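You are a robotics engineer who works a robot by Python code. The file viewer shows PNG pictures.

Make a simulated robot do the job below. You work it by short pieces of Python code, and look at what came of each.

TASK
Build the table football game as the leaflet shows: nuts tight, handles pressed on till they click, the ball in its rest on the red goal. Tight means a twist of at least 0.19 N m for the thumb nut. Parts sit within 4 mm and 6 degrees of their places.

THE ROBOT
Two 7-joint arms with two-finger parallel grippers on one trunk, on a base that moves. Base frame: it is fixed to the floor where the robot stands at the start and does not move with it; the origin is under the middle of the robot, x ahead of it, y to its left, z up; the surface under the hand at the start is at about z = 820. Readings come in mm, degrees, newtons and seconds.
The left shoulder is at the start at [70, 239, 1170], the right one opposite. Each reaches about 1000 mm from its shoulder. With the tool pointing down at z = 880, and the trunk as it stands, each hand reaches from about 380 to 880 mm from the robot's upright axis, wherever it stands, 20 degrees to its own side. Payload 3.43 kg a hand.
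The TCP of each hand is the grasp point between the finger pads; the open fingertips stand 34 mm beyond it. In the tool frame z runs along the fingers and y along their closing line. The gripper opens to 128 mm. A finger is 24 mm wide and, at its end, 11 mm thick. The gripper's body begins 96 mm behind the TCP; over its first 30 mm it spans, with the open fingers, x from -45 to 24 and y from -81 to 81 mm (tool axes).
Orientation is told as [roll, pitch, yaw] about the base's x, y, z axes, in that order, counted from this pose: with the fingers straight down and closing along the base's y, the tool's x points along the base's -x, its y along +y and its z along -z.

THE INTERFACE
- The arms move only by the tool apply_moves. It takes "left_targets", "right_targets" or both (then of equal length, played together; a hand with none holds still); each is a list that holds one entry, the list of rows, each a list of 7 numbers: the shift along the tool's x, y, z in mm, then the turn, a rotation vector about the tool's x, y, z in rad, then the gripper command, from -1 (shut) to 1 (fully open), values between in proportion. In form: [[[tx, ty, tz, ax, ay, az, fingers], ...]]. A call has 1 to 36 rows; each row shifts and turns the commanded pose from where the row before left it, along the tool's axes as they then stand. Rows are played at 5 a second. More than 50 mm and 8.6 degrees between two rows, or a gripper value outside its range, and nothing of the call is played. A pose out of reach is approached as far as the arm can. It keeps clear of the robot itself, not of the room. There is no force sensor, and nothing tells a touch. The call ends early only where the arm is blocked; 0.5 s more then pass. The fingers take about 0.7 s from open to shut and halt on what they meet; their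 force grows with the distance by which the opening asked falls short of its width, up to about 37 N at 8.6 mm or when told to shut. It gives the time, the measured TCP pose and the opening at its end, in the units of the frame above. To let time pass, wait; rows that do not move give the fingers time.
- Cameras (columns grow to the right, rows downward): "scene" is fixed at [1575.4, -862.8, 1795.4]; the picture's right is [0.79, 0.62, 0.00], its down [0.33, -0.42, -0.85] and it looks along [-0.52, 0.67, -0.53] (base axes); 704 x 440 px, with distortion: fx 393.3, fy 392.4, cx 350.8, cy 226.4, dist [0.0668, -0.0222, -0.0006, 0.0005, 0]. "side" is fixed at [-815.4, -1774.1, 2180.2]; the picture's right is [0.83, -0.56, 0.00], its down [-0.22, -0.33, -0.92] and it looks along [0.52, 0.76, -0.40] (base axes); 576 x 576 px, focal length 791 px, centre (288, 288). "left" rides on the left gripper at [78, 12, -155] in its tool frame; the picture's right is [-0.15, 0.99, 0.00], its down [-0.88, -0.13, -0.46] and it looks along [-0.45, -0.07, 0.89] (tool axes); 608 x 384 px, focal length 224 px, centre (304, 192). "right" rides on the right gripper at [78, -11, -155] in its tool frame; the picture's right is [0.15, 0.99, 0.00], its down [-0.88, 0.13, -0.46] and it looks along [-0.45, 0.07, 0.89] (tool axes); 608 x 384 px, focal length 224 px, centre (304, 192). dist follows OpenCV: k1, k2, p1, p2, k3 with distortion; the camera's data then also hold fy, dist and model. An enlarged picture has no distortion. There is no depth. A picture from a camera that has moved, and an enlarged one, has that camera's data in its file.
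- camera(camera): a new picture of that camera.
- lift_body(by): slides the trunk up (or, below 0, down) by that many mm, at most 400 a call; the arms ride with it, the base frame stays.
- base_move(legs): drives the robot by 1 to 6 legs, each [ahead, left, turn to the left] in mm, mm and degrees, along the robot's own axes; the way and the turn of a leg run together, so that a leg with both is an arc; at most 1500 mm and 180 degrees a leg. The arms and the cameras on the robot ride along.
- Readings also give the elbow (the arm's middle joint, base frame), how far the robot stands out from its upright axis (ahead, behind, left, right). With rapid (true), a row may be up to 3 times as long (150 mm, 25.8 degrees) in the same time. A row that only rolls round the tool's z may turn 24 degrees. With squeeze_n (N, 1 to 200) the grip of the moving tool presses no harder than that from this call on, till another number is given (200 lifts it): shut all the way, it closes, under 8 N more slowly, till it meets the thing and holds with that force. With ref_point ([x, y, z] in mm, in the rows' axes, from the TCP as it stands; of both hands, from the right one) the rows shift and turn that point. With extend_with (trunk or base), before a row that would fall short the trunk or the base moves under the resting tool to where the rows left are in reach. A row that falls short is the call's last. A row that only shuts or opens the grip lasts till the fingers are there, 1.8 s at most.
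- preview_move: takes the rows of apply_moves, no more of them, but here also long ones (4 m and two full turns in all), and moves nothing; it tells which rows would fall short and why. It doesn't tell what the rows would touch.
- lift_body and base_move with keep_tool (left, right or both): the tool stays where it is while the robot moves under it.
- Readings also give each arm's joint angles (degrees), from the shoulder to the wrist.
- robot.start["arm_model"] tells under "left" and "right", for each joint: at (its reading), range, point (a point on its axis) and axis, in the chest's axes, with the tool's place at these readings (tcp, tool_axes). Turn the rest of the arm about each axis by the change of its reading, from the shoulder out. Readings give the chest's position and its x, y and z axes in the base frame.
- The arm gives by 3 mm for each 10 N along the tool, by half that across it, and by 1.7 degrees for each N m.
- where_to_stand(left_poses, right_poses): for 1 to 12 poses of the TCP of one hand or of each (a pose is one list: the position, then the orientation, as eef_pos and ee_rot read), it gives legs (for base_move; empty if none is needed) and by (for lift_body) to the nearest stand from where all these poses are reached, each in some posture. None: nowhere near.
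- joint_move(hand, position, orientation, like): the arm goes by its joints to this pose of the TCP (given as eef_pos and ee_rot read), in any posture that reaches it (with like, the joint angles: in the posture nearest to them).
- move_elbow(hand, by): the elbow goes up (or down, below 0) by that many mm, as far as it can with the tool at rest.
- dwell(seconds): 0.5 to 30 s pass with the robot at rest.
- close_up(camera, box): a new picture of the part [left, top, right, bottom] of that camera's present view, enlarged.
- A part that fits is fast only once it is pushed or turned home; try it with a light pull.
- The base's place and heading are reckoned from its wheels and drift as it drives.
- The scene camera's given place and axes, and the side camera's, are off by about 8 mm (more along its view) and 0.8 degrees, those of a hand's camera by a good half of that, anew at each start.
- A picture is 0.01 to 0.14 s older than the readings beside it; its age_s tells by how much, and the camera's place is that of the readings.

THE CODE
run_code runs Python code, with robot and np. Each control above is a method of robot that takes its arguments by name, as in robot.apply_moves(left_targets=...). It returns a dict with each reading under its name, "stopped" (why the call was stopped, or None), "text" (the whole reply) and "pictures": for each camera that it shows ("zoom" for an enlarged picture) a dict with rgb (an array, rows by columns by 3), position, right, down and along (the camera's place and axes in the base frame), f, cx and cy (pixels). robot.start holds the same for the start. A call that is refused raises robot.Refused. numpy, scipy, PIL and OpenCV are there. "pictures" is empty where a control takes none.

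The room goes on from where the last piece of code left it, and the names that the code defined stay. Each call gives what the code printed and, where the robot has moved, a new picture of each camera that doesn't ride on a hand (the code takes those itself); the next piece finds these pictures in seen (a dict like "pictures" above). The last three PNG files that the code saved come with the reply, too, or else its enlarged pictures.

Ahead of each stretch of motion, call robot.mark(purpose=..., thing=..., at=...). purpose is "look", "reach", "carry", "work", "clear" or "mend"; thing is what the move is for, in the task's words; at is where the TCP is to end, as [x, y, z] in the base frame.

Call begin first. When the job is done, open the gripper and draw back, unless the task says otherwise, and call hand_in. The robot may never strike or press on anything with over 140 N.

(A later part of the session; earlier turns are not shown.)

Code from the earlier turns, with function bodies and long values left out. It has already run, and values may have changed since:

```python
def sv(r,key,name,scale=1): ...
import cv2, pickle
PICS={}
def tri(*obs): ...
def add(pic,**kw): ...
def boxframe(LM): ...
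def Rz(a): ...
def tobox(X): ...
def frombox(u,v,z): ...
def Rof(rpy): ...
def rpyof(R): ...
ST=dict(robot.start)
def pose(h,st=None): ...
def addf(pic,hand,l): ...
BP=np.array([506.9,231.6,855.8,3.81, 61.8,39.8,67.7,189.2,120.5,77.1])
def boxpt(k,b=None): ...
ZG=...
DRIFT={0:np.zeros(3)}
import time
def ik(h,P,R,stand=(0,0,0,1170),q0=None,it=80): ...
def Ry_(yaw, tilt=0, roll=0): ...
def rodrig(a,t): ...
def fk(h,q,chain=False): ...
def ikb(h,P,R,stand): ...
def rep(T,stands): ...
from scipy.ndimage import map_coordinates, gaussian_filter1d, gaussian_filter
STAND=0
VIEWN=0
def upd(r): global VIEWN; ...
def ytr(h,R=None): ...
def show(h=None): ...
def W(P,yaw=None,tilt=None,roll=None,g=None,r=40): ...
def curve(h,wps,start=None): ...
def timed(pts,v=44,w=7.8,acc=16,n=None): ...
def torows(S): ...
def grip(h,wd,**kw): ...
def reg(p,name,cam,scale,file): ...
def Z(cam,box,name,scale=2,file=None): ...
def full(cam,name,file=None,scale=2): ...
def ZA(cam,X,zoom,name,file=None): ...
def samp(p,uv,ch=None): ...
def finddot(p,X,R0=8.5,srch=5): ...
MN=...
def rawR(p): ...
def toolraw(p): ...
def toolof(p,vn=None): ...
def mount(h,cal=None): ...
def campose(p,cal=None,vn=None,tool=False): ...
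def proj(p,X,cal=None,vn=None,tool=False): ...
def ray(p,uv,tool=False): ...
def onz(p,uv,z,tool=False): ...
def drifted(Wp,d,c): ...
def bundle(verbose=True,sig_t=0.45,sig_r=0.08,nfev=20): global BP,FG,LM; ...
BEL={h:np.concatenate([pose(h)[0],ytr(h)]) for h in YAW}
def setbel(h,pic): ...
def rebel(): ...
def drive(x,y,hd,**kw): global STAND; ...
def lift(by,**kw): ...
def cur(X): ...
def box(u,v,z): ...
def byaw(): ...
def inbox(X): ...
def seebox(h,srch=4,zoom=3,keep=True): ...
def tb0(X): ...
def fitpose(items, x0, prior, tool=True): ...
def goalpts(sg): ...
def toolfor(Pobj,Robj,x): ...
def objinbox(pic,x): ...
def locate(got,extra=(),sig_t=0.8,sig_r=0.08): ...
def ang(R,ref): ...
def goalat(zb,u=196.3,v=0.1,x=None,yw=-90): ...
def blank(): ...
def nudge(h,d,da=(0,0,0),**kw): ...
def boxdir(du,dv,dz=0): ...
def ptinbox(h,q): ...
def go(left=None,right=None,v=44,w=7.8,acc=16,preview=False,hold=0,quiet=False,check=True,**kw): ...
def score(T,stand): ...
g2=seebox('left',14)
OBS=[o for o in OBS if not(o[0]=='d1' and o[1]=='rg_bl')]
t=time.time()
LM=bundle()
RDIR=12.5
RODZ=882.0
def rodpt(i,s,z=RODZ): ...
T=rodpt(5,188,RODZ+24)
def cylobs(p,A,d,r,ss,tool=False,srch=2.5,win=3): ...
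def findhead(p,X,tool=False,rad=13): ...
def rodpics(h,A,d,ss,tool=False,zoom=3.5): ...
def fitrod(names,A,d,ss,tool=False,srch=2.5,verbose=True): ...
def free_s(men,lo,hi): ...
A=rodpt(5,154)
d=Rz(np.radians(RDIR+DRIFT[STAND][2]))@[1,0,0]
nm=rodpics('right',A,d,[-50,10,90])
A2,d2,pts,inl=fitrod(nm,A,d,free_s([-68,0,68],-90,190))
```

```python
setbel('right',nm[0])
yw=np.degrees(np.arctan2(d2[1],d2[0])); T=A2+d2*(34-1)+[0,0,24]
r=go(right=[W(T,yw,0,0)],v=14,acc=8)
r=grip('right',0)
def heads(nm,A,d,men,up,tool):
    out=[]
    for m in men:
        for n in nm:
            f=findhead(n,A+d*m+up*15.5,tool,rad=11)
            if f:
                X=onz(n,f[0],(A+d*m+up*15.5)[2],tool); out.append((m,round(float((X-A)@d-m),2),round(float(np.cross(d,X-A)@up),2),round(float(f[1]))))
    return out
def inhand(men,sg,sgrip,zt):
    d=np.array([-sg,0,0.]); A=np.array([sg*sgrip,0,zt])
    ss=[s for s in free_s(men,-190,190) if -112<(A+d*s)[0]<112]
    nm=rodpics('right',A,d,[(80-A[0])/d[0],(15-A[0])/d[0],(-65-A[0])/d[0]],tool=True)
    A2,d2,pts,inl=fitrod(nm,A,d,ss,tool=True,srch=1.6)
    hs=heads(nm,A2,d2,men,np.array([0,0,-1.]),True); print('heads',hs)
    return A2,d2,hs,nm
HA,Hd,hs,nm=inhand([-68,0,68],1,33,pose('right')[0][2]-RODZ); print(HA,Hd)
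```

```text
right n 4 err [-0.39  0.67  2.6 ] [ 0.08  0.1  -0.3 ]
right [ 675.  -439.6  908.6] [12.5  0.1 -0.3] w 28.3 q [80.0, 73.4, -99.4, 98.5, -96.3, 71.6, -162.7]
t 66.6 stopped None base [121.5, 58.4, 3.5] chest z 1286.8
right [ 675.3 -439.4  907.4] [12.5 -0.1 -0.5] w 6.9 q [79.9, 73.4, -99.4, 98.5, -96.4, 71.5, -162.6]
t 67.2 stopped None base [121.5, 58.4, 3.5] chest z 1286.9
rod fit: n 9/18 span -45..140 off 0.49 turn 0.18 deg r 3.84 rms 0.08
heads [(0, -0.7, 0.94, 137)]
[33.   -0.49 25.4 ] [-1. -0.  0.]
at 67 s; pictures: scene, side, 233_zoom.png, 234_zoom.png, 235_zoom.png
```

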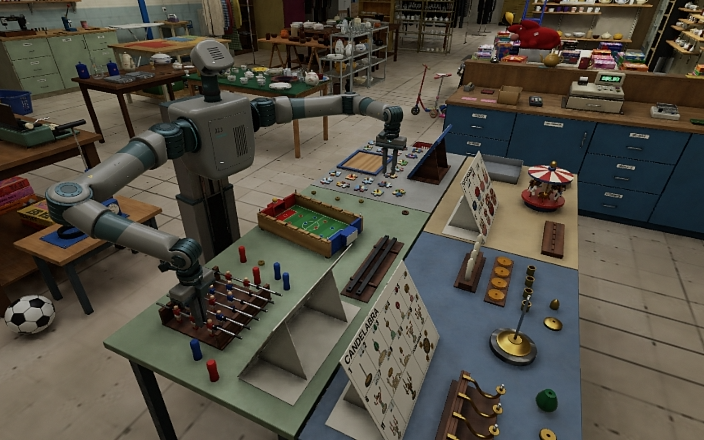

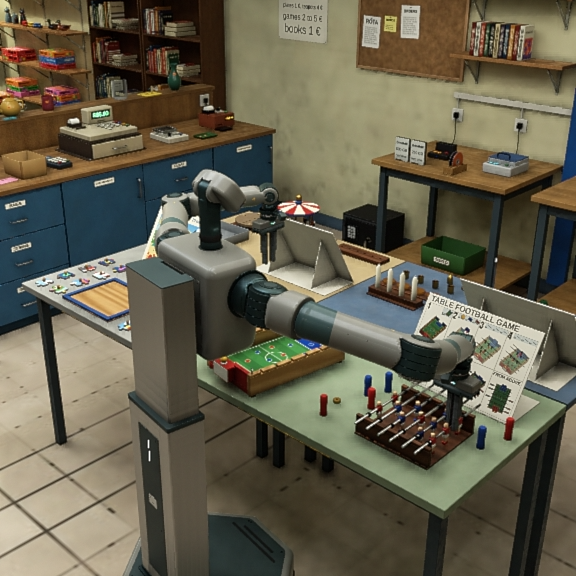

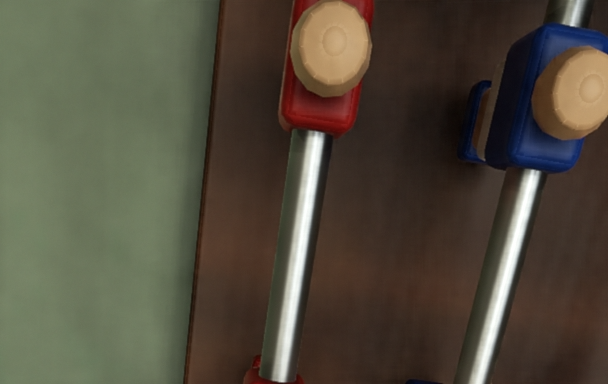

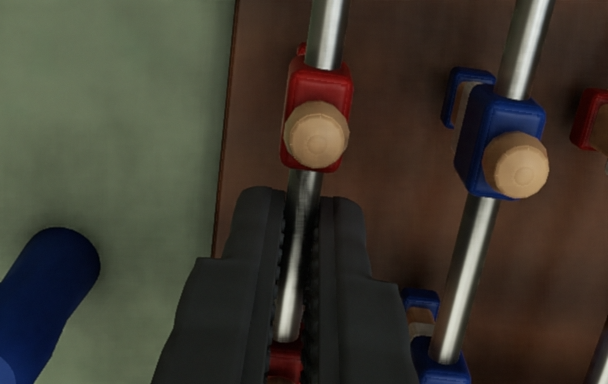

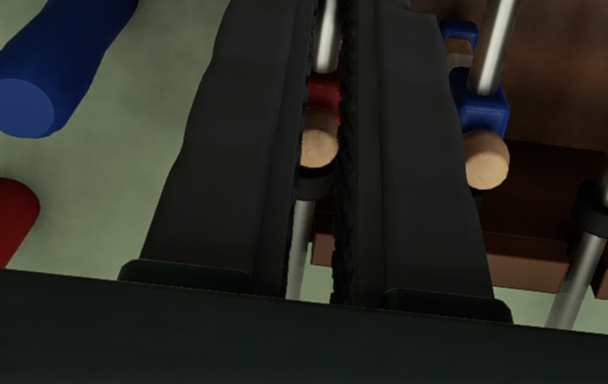

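```python
def rodtarget(u,z,sg,HA,Hd,v=0):
    # tool pose that puts the rod's middle at (u,v,z), along the box's v
    dd=Hd*(-sg); dy=np.degrees(np.arctan2(dd[1],dd[0]))  # rod's direction near tool +x, turned about tool z (down)
    yw=byaw()-90+dy; R=Ry_(yw); return box(u,v,z)-R@HA,yw
HA=np.array([33.7,-0.2,25.4]); Hd=np.array([-1.,0,0])
T,yw=rodtarget(31.04,913,1,HA,Hd); print(T,yw)
robot.mark(purpose='carry',thing='red rod with three men',at=(T-[0,0,13]).tolist())
p0=BEL['right'][:3]
r=go(right=[W(p0+[0,0,112],r=45),W([T[0],T[1],1015],yw,0,0,r=45),W(T)])
g1=seebox('right',keep=False); locate(g1,sig_t=1.5)
HA2,Hd2,hs,nm=inhand([-68,0,68],1,33.7,25.4); print(HA2,Hd2*100)
Z('right',[170,0,438,270],'rl1',2,'a.png')
ZA('scene',box(31,0,910),5,'sl1','b.png'); ZA('side',box(31,0,910),6,'dl1','c.png')
```

```text
[542.88 202.82 938.4 ] -86.47286353006022
right n 22 err [-2.78 -3.22 -2.1 ] [0.27 0.2  0.2 ]
right [540.1 199.6 936.3] [-86.2   0.2   0.2] w 6.9 q [80.0, 1.0, -97.2, 107.6, -102.2, 86.5, 17.3]
t 72.9 stopped None base [121.5, 58.4, 3.5] chest z 1281.9
right dots [('RK', (1.4, -1.6)), ('RD_L', (1.5, -1.5)), ('RD_R', (1.5, -1.6)), ('B3_L', (1.5, -1.5)), ('B3_C', (1.5, -1.5)), ('B3_R', (1.5, -1.6)), ('BD_L', (1.4, -1.4)), ('BD_R', (1.5, -1.4)), ('BK', (1.6, -1.4))]
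view fix [-1.55  1.44 -0.04  0.02 -0.01 -0.03] rms px 0.17
bel change [-3.79 -2.24 -2.4   0.25  0.31  0.25]
rod fit: n 9/18 span -45..140 off 0.09 turn -0.14 deg r 3.72 rms 0.11
heads [(0, 0.07, 0.3, 136)]
[33.7  -0.09 25.4 ] [-100.      0.24    0.  ]
at 73 s; pictures: scene, side, a.png, b.png, c.png
```

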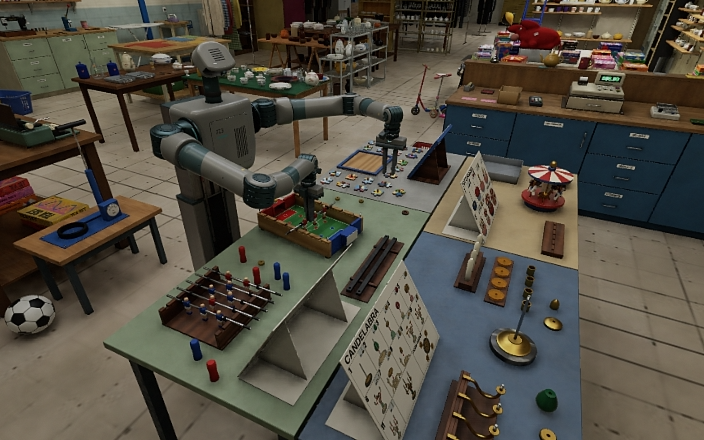

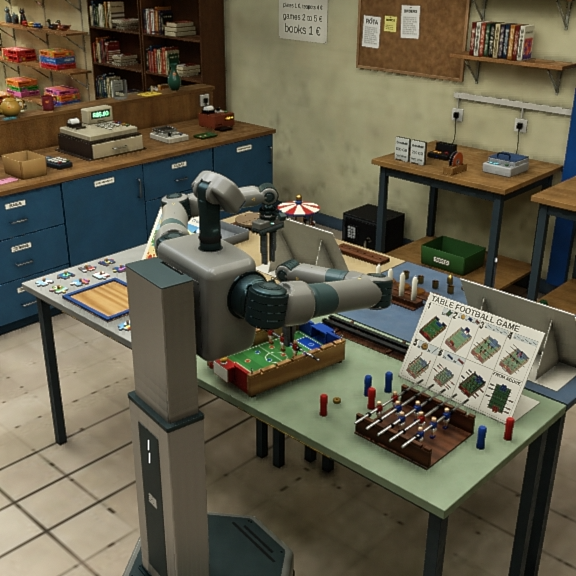

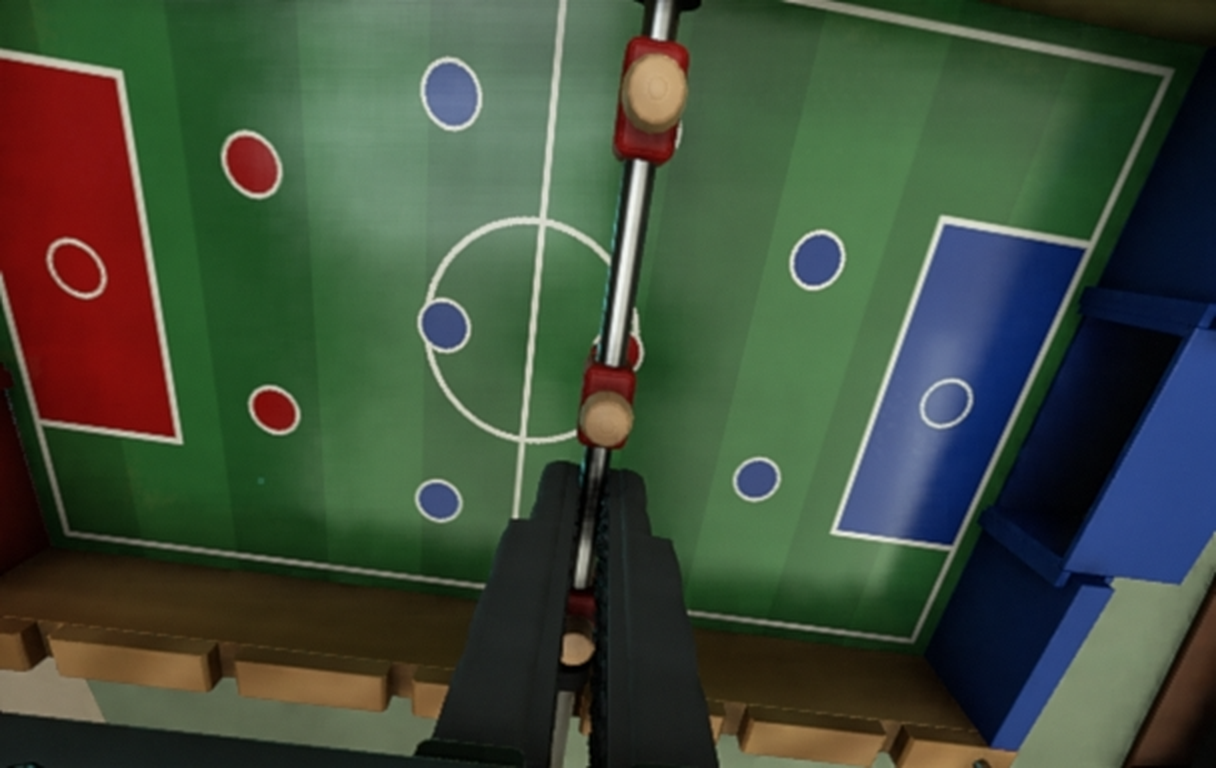

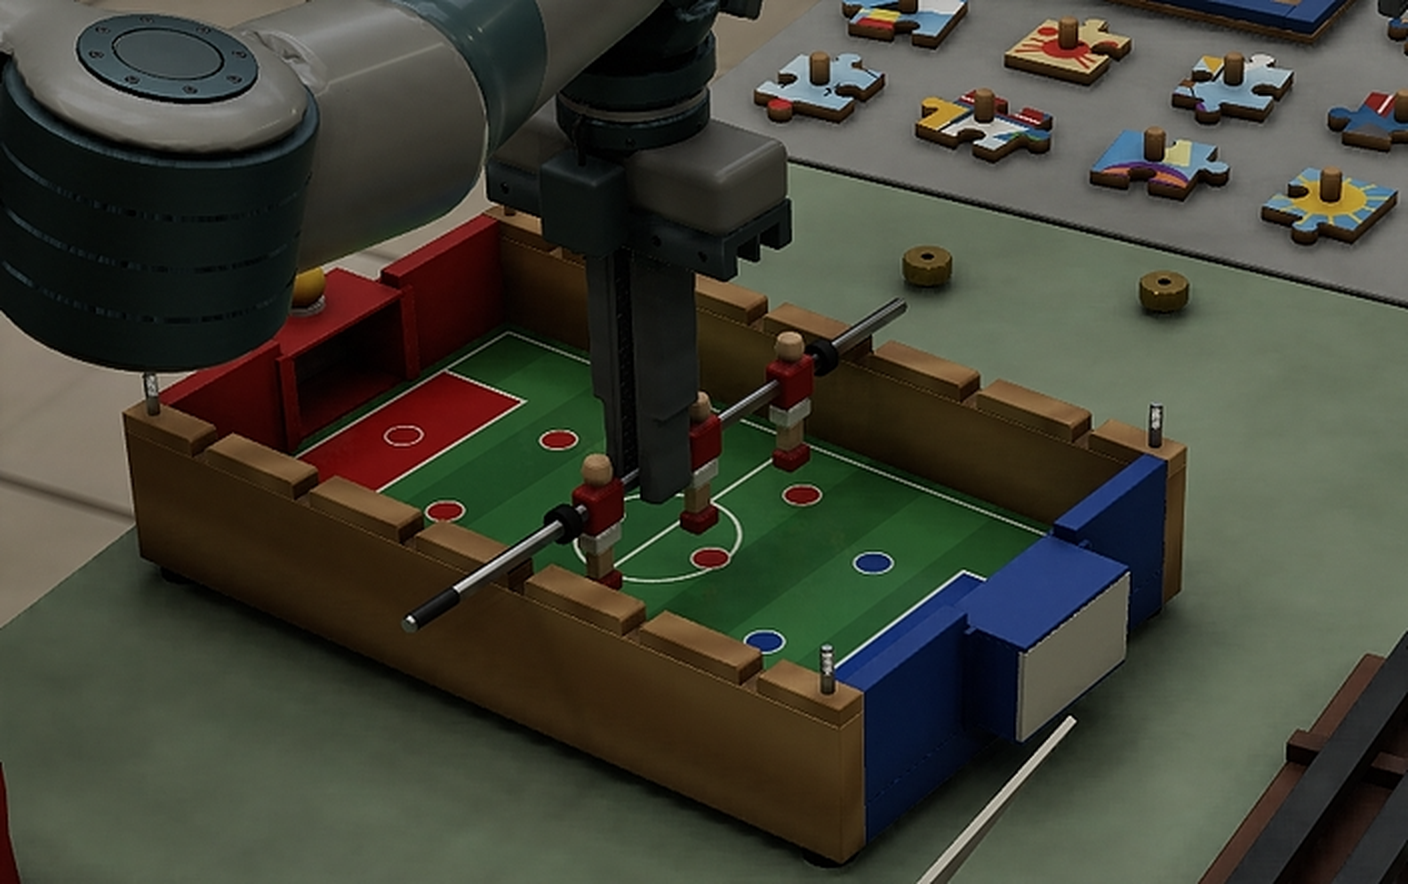

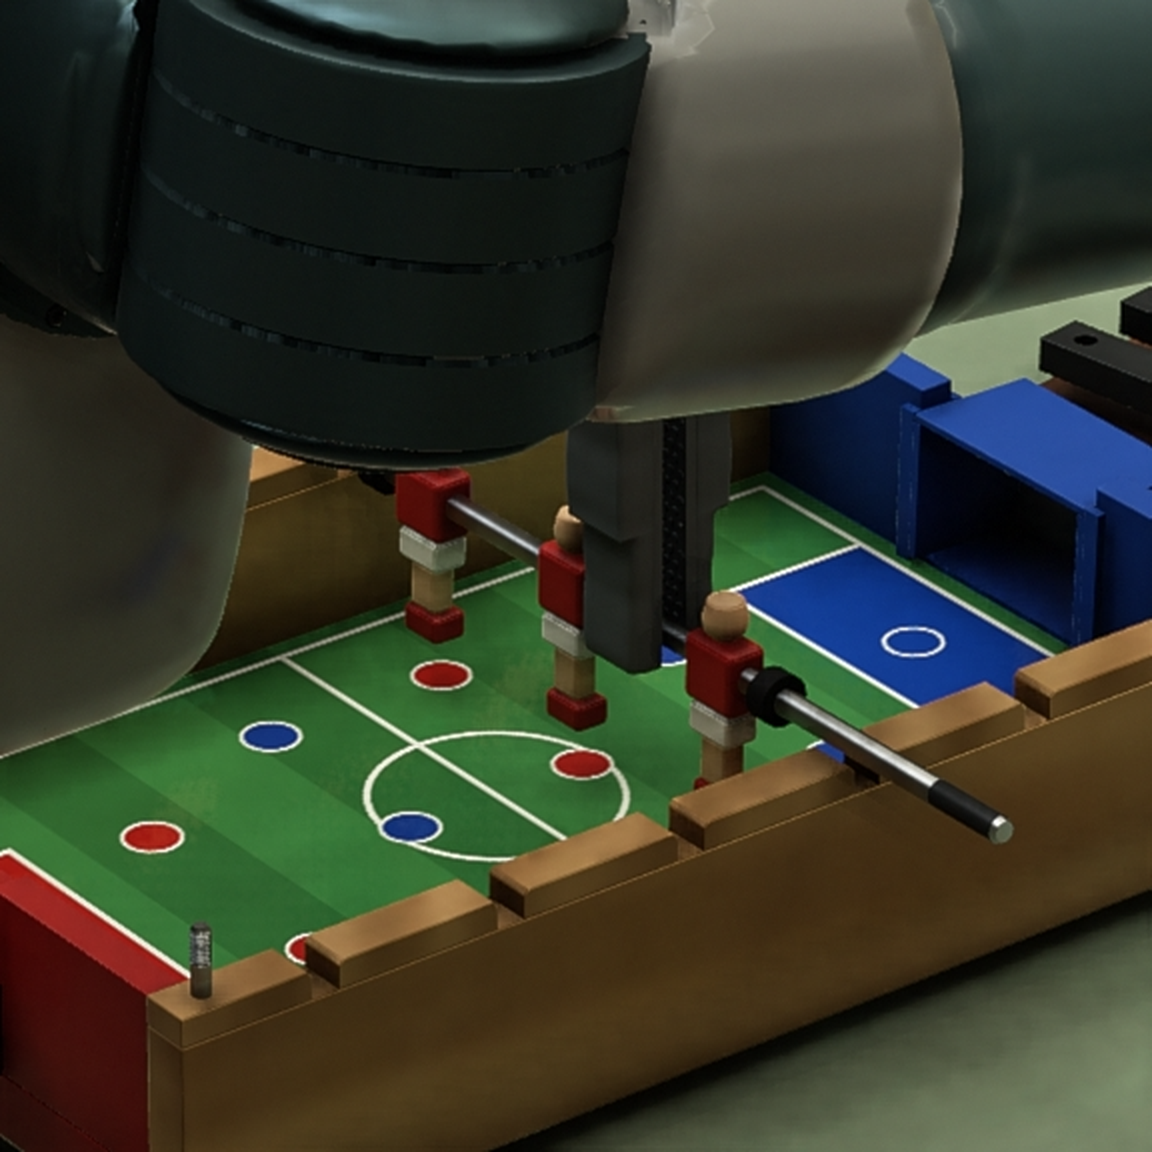

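```python
X,e=tri(('sl1',(409,624)),('dl1',(1001,828))); print('tip',tb0(X),e)
def rodinbox(HA,Hd,h='right'): return np.array([ptinbox(h,HA+Hd*s) for s in (-154,-121,0,121,190)])
print(rodinbox(HA2,Hd2))
def onu(p,uv,u):
    C,d=ray(p,uv); n=Rz(np.radians(BP[3]))@[1,0,0]; return tb0(C+d*((u-(C-BP[:3])@n)/(d@n)))
print(onu('sl1',(902,304),27.3),onu('sl1',(409,624),27.5))
for uv in [(218,641),(234,646),(385,660),(411,664),(745,706),(884,724),(903,727)]: print(inbox(onz('rl1',uv,904)))
```

```text
tip [  28.05 -190.9   912.33] [0.4, 0.4]
[[  26.17  151.86  909.6 ]
 [  26.39  118.86  909.77]
 [  27.2    -2.14  910.42]
 [  28.01 -123.13  911.07]
 [  28.48 -192.13  911.44]]
[ 27.3  152.1  910.68] [  27.5  -190.56  911.48]
[ -92.33 -105.68  904.  ]
[ -87.13 -107.02  904.  ]
[ -35.54 -105.3   904.  ]
[ -26.53 -105.7   904.  ]
[  94.22 -106.76  904.  ]
[ 147.37 -107.47  904.  ]
[ 154.87 -107.82  904.  ]
at 73 s; pictures: none, as the robot has not moved
```

```python
def seatrod(u,sg,HA,Hd,z=898.6):
    T,yw=rodtarget(u,z,sg,HA,Hd); b=BEL['right']
    R=Ry_(yw,b[4],b[5]); T=box(u,0,z)-R@HA
    r=go(right=[W([T[0],T[1],T[2]+10],yw,r=2),W(T)],v=6,acc=5,quiet=True); keep=BEL['right'].copy()
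    g1=seebox('right',keep=False); locate(g1,sig_t=1.5); print(rodinbox(HA,Hd)); BEL['right']=keep
seatrod(31.04,1,HA2,Hd2)
ZA('scene',box(31,0,910),6,'sl2','b.png'); ZA('side',box(31,-130,900),10,'dl2','c.png')
```

```text
right dots [('RK', (0.7, -0.6)), ('RD_L', (0.7, -0.7)), ('RD_R', (0.6, -0.6)), ('B3_L', (0.6, -0.8)), ('B3_C', (0.5, -0.7)), ('B3_R', (0.4, -0.6)), ('BD_L', (0.2, -0.8)), ('BD_R', (0.2, -0.7)), ('BK', (0.2, -0.8))]
view fix [-0.35  0.74  0.38  0.04  0.02  0.02] rms px 0.18
bel change [ 0.72  0.79  1.92  0.23  0.06 -0.04]
[[  31.03  154.72  899.5 ]
 [  31.16  121.72  899.71]
 [  31.65    0.72  900.49]
 [  32.15 -120.27  901.26]
 [  32.43 -189.27  901.7 ]]
at 74 s; pictures: scene, side, b.png, c.png
```

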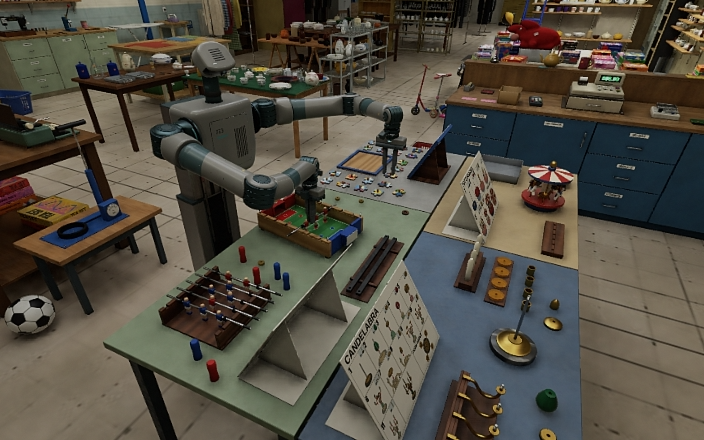

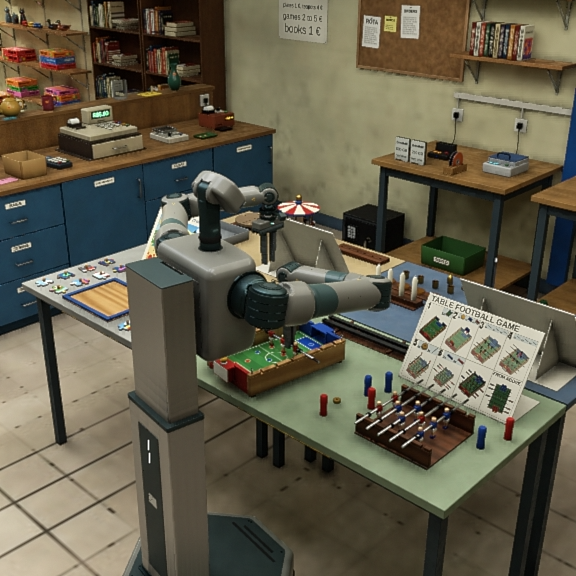

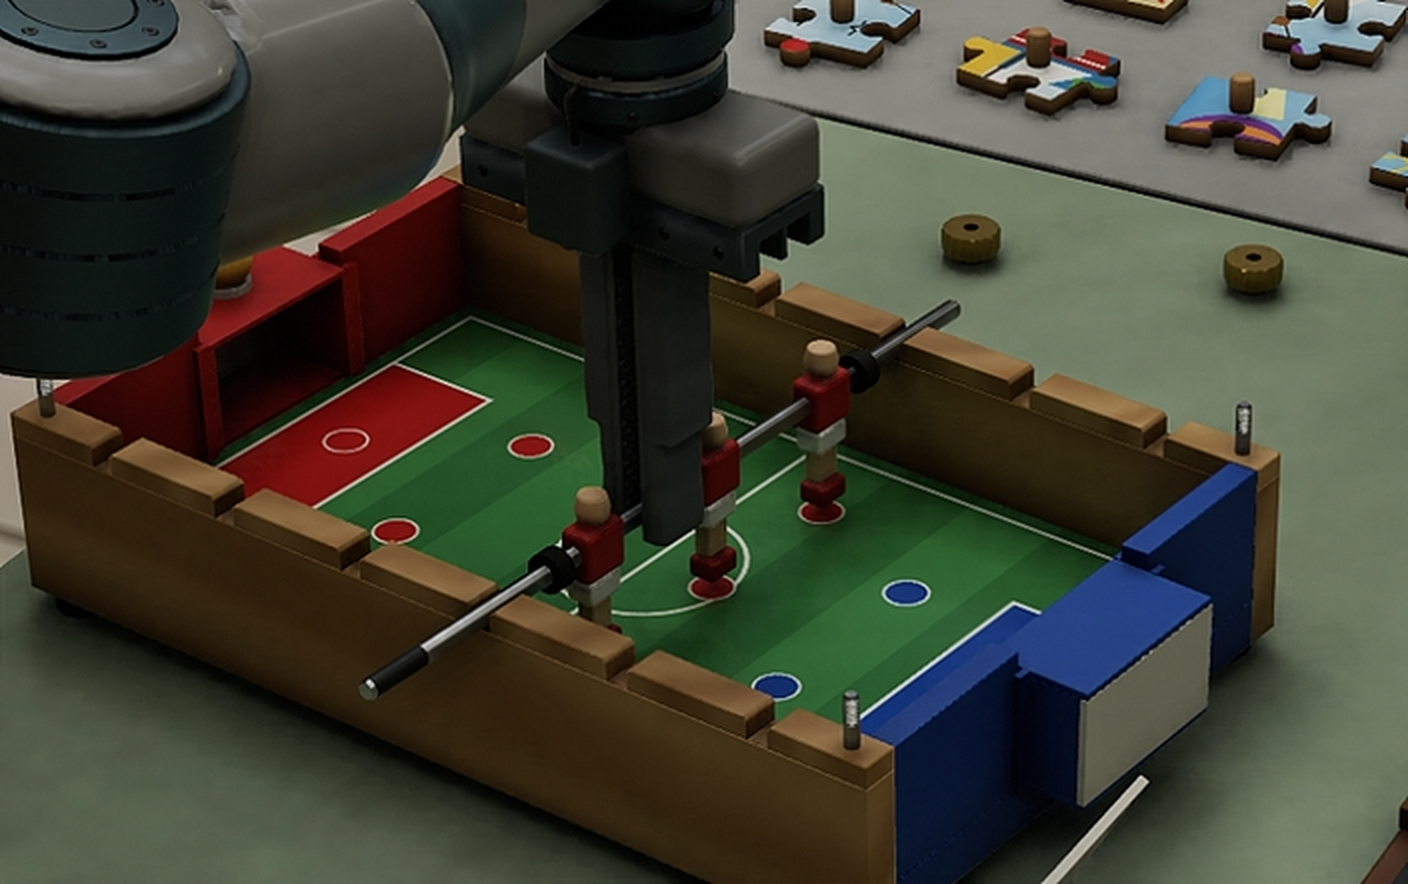

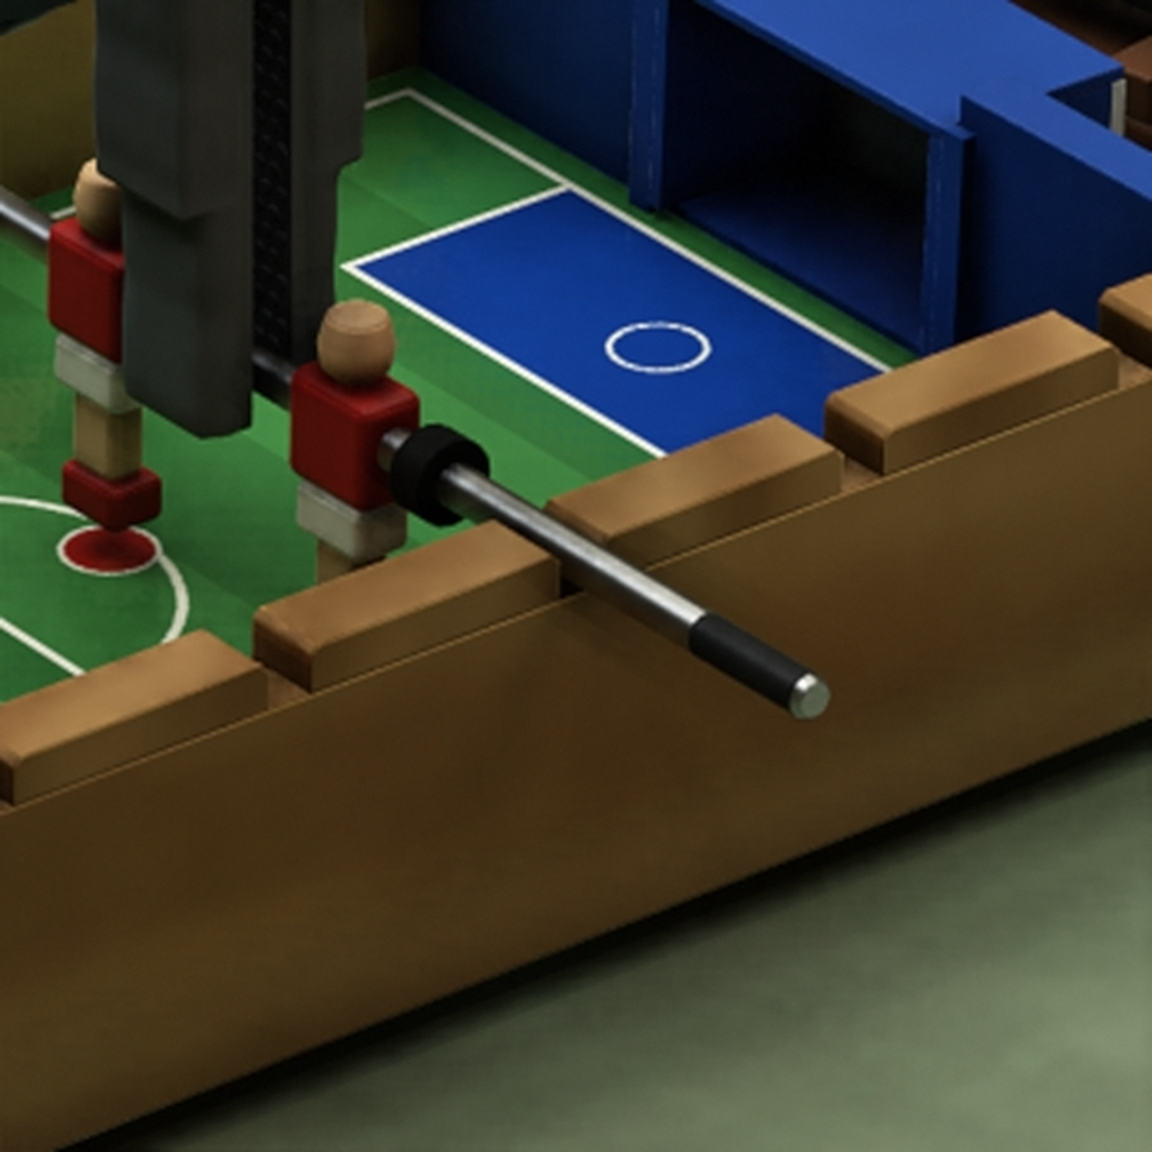

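```python
def toRod(i,men,sg,sgrip,name):
    d=Rz(np.radians(RDIR+DRIFT[STAND][2]))@[1,0,0]; A=rodpt(i,153.3); T=A+d*sgrip+[0,0,24]; yw=RDIR+DRIFT[STAND][2]-(0 if sg>0 else 180)
    robot.mark(purpose='reach',thing=name,at=T.tolist()); p0=BEL['right'][:3]
    go(right=[W([p0[0],p0[1],1000],r=45),W([T[0],T[1],985],yw,0,0,g=28,r=45),W(T)])
    nm=rodpics('right',A,d,[sgrip-sg*75,sgrip-sg*10,sgrip+sg*60])
    A2,d2,pts,inl=fitrod(nm,A,d,[s for s in free_s(men,-150,185)],srch=4)
    hs=heads(nm,A2,d2,men,np.array([0,0,1.]),False); print('heads',hs)
    setbel('right',nm[0]); ds=np.mean([h[1] for h in hs]) if hs else 0
    T=A2+d2*(sgrip+ds)+[0,0,24]; yw=np.degrees(np.arctan2(d2[1],d2[0]))-(0 if sg>0 else 180)
    print('off',T-BEL['right'][:3],yw-BEL['right'][3]); return T,yw,A2+d2*ds
def takeRod(T,yw,Ac,sg):
    b=BEL['right']; e=T-b[:3]; R=Ry_(*b[3:6]); lat=R[:,1]*(e@R[:,1])
    if np.linalg.norm(lat)>1.0 or abs(e[2])>3: go(right=[W(b[:3]+lat+[0,0,e[2] if abs(e[2])>3 else 0],yw,g=16)],quiet=True)
    grip('right',0); assert 5<ST['right_grip_width']<9
    b=BEL['right']; q=Ry_(*b[3:6]).T@(Ac-b[:3]); print('in hand',q); return q
def carryRod(q,u,men,sg,name):
    HA=np.array([q[0],0,q[2]]); Hd=np.array([-sg,0,0.]); T,yw=rodtarget(u,913,sg,HA,Hd)
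    robot.mark(purpose='carry',thing=name,at=(T-[0,0,13]).tolist()); p0=BEL['right'][:3]
    go(right=[W(p0+[0,0,114],r=45),W([T[0],T[1],1022],yw,0,0,r=40),W(T)])
    g1=seebox('right',keep=False); locate(g1,sig_t=1.5)
    HA2,Hd2,hs,nm=inhand(men,sg,sg*q[0],q[2])
    if hs: HA2=HA2+Hd2*np.mean([h[1] for h in hs])
    print(HA2,Hd2*100); print(rodinbox(HA2,Hd2)); return HA2,Hd2
robot.mark(purpose='clear',thing='red rod with three men',at=[543,203,1000])
grip('right',28)
T,yw,Ac=toRod(0,[-40,40],1,6,'red rod with two men')
Z('right',[170,0,438,270],'tmp',2,'a.png')
```

```text
right [543.1 202.8 925.7] [-86.4   0.3   0.2] w 28.0 q [79.2, 0.7, -97.8, 106.1, -102.9, 85.9, 16.4]
t 74.8 stopped None base [121.5, 58.4, 3.5] chest z 1281.9
right n 19 err [ 0.63  0.63 -2.5 ] [-0.05 -0.   -0.1 ]
right [ 603.8 -239.8  903.5] [12.3 -0.  -0.1] w 28.0 q [82.2, 62.6, -104.2, 124.7, -105.7, 74.7, -124.2]
t 79.7 stopped None base [121.5, 58.4, 3.5] chest z 1275.9
rod fit: n 18/24 span -80..80 off -0.64 turn -0.14 deg r 3.95 rms 0.09
heads []
off [-0.52 -1.24  2.09] -0.09608881127379121
at 80 s; pictures: scene, side, a.png
```

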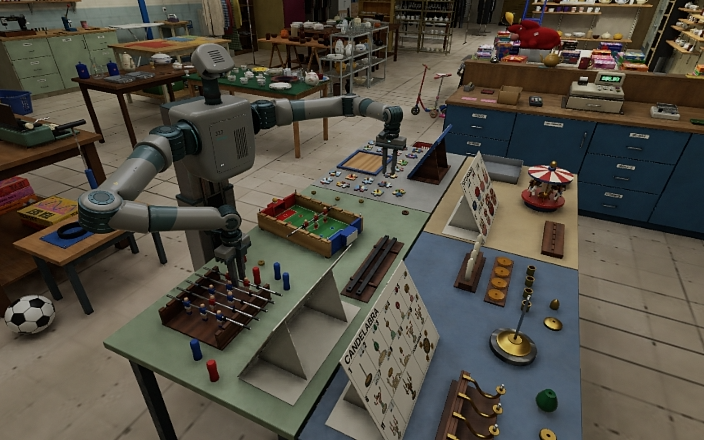

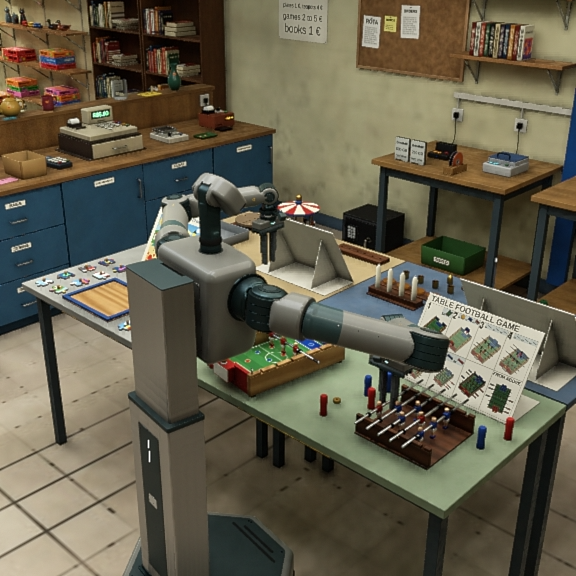

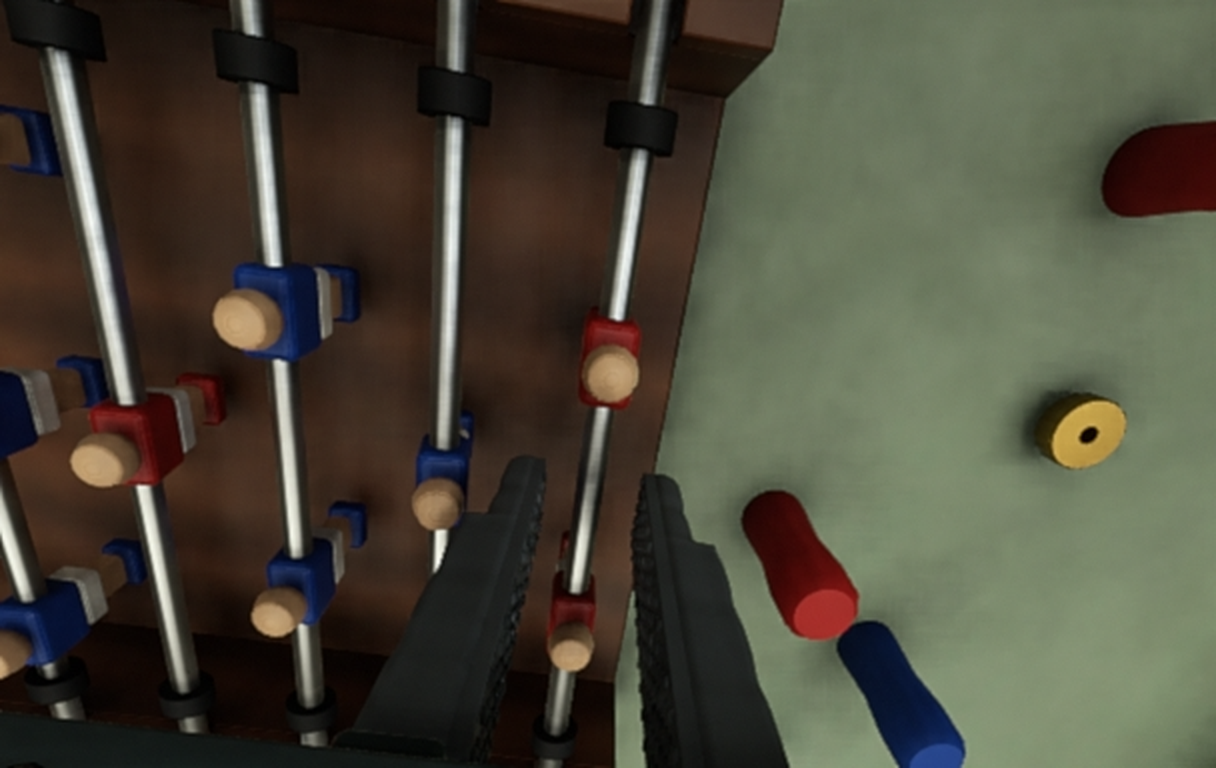

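```python
def heads(nm,A,d,men,up,tool,h='right'):
    out=[]; P,R=pose(h)
    for m in men:
        X=A+d*m+up*15.5; Xt=X if tool else R.T@(X-P)
        if not -45<Xt[0]<100: continue
        ZA(h,P+R@Xt,4,'hd'); f=findhead('hd',X,tool,rad=11)
        if f and f[1]>122:
            Y=onz('hd',f[0],X[2],tool); out.append((m,round(float((Y-A)@d-m),2),round(float(np.cross(d,Y-A)@up),2),round(float(f[1]))))
    return out
d=Rz(np.radians(yw))@[1,0,0]; print(heads(None,Ac,d,[-40,40],np.array([0,0,1.]),False))
q=takeRod(T,yw,Ac,1)
HA2,Hd2=carryRod(q,-93.1,[-40,40],1,'red rod with two men')
Z('right',[170,0,438,270],'tmp',2,'a.png')
```

```text
[(-40, 1.24, 1.08, 127)]
right [ 604.1 -241.   904.1] [12.3 -0.1 -0.1] w 6.7 q [82.3, 62.6, -104.2, 124.6, -105.5, 74.8, -124.4]
t 80.8 stopped None base [121.5, 58.4, 3.5] chest z 1275.9
in hand [ 6.8   0.01 21.9 ]
right n 20 err [0.78 3.18 3.  ] [ 0.07 -0.1  -0.3 ]
right [417.9 225.2 937.9] [-86.4  -0.1  -0.3] w 6.7 q [82.2, -9.4, -102.1, 117.2, -102.0, 83.8, 38.0]
t 85.8 stopped None base [121.5, 58.4, 3.5] chest z 1281.3
right dots [('RK', (1.7, -0.7)), ('B3_L', (1.5, -0.6)), ('B3_C', (1.6, -0.6)), ('B3_R', (1.7, -0.6)), ('R3_L', (1.5, -0.5)), ('R3_R', (1.6, -0.5)), ('BD_L', (1.3, -0.4)), ('BD_R', (1.5, -0.4)), ('BK', (1.5, -0.3))]
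view fix [-1.69  0.65  0.15  0.01 -0.01 -0.06] rms px 0.21
bel change [-0.69  3.45  3.29 -0.08 -0.12 -0.27]
rod fit: n 13/20 span -80..80 off -0.22 turn -0.13 deg r 3.73 rms 0.07
heads [(-40, 0.88, 0.36, 135)]
[ 5.92  0.22 21.9 ] [-100.      0.22    0.  ]
[[ -93.58  156.65  916.63]
 [ -93.55  123.65  916.56]
 [ -93.45    2.65  916.3 ]
 [ -93.35 -118.35  916.04]
 [ -93.29 -187.35  915.89]]
at 86 s; pictures: scene, side, a.png
```

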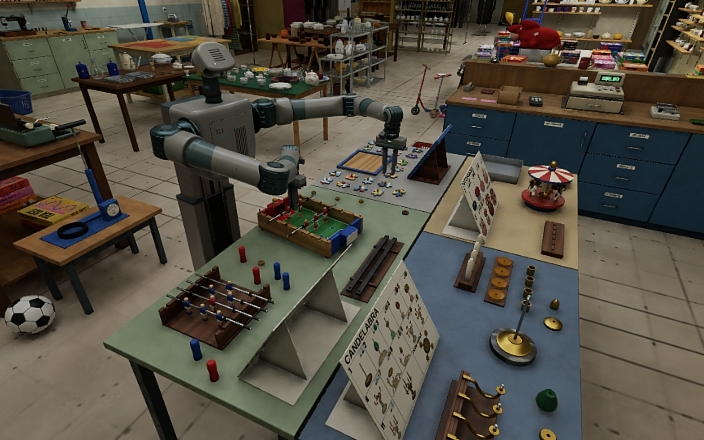

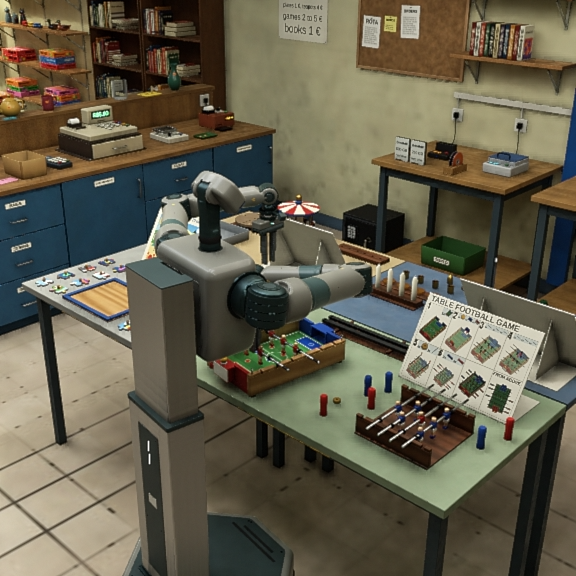

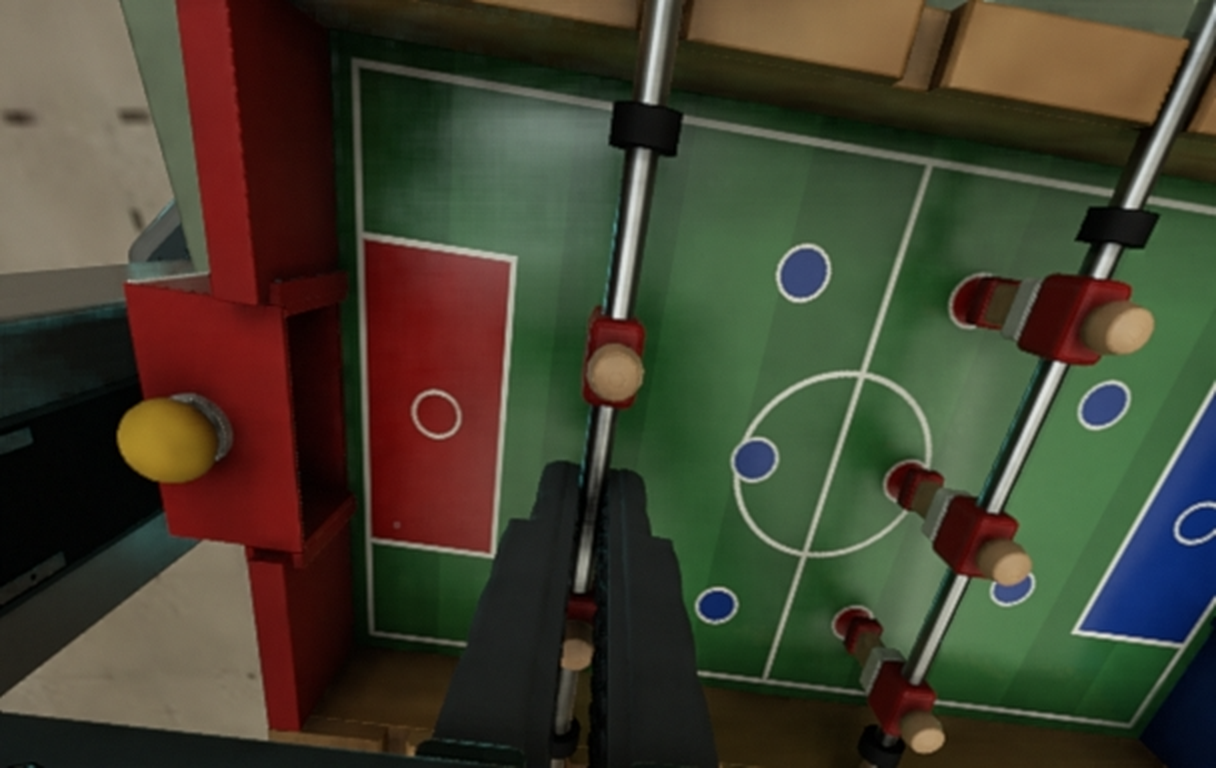

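```python
def seatrod(u,sg,HA,Hd,z=899.0):
    T,yw=rodtarget(u,z,sg,HA,Hd); b=BEL['right']
    R=Ry_(yw,b[4],b[5]); T=box(u,0,z)-R@HA
    r=go(right=[W([T[0],T[1],T[2]+10],yw,r=2),W(T)],v=7,acc=6,quiet=True); keep=BEL['right'].copy()
    g1=seebox('right',keep=False); locate(g1,sig_t=1.5); o=rodinbox(HA,Hd); print(o); BEL['right']=keep
    assert o[2,2]<902 and abs(o[2,0]-u)<2
seatrod(-93.1,1,HA2,Hd2)
robot.mark(purpose='clear',thing='red rod with two men',at=[418,222,1000])
grip('right',28)
T,yw,Ac=toRod(3,[0],1,26,'red keeper rod')
q=takeRod(T,yw,Ac,1)
HA2,Hd2=carryRod(q,-155.2,[0],1,'red keeper rod')
Z('right',[170,0,438,270],'tmp',2,'a.png')
```

```text
right dots [('RK', (1.0, -0.5)), ('B3_L', (0.6, -0.4)), ('B3_C', (0.7, -0.3)), ('B3_R', (0.8, -0.2)), ('R3_L', (0.5, -0.4)), ('R3_R', (0.7, -0.2)), ('BD_L', (0.3, -0.2)), ('BD_R', (0.5, -0.1)), ('BK', (0.4, -0.1))]
view fix [-0.86  0.5   0.41  0.02 -0.   -0.07] rms px 0.19
bel change [ 0.19 -2.49  1.41  0.11  0.08  0.09]
[[ -93.33  151.47  900.54]
 [ -93.26  118.47  900.51]
 [ -93.04   -2.53  900.41]
 [ -92.82 -123.53  900.31]
 [ -92.69 -192.53  900.25]]
right [417.1 220.2 921.1] [-86.5   0.1  -0.2] w 27.6 q [80.8, -9.0, -103.9, 117.1, -103.9, 83.1, 37.9]
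t 87.8 stopped None base [121.5, 58.4, 3.5] chest z 1281.3
right n 20 err [ 1.22 -4.21  2.3 ] [0.15 0.3  0.  ]
right [ 650.7 -363.3  908.3] [12.5  0.3  0. ] w 27.6 q [89.7, 70.8, -111.4, 110.2, -98.2, 69.4, -148.1]
t 92.7 stopped None base [121.5, 58.4, 3.5] chest z 1278.5
rod fit: n 37/40 span -75..145 off -0.77 turn -0.04 deg r 3.88 rms 0.09
heads []
off [-1.24  4.05 -2.04] -0.14728185155485285
right [ 649.4 -357.8  907.4] [12.5  0.2 -0.1] w 7.0 q [89.6, 70.4, -111.3, 110.8, -98.5, 69.6, -147.0]
t 94.0 stopped None base [121.5, 58.4, 3.5] chest z 1278.5
in hand [26.45  0.01 25.92]
time_s: 97.0
left_eef_pos: [698.3, 571.5, 1078.6]
left_ee_rot: [-0.2, 0.0, 103.1]
left_grip_width: 30.3
left_joint angles: [89.0, 63.3, -83.0, 91.9, -90.4, 95.8, -51.8]
left_elbow: [377.0, 683.7, 1283.5]
right_eef_pos: [488.3, -51.9, 1022.4]
right_ee_rot: [-0.3, 0.1, -41.5]
right_grip_width: 7.0
right_joint angles: [95.8, 34.4, -101.3, 144.5, -93.7, 81.6, -25.3]
right_elbow: [590.1, -369.0, 1312.7]
right hand out of reach, approached as far as the arm can: row 12 (row 12: joint 4 at its end (1 is at the shoulder); short by 22.0 mm and 3.0 degrees)
right joints allow a turn about the tool's z of: [200.0, -140.0]
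trunk travel left (down, up): [-760.0, 180.0]
robot x, y, heading: [121.5, 58.4, 3.5]
stands out: [674.0, 299.0, 681.0, 528.0]
chest position: [125.3, 60.6, 1280.2]
chest axes: [[0.9982, 0.0597, -0.0036], [-0.0597, 0.9982, -0.0004], [0.0036, 0.0006, 1.0]]
Traceback (most recent call last):
  File "code63", line 13, in <module>
    HA2,Hd2=carryRod(q,-155.2,[0],1,'red keeper rod')
            ~~~~~~~~^^^^^^^^^^^^^^^^^^^^^^^^^^^^^^^^^
  File "code61", line 20, in carryRod
    go(right=[W(p0+[0,0,114],r=45),W([T[0],T[1],1022],yw,0,0,r=40),W(T)])
    ~~^^^^^^^^^^^^^^^^^^^^^^^^^^^^^^^^^^^^^^^^^^^^^^^^^^^^^^^^^^^^^^^^^^^
  File "code51", line 20, in go
    rebel(); print(r['text']); raise RuntimeError('stopped or short: %s'%r['stopped'])
                               ^^^^^^^^^^^^^^^^^^^^^^^^^^^^^^^^^^^^^^^^^^^^^^^^^^^^^^^
RuntimeError: stopped or short: None
at 97 s; pictures: scene, side, 308_zoom.png, 309_zoom.png, 310_zoom.png
```

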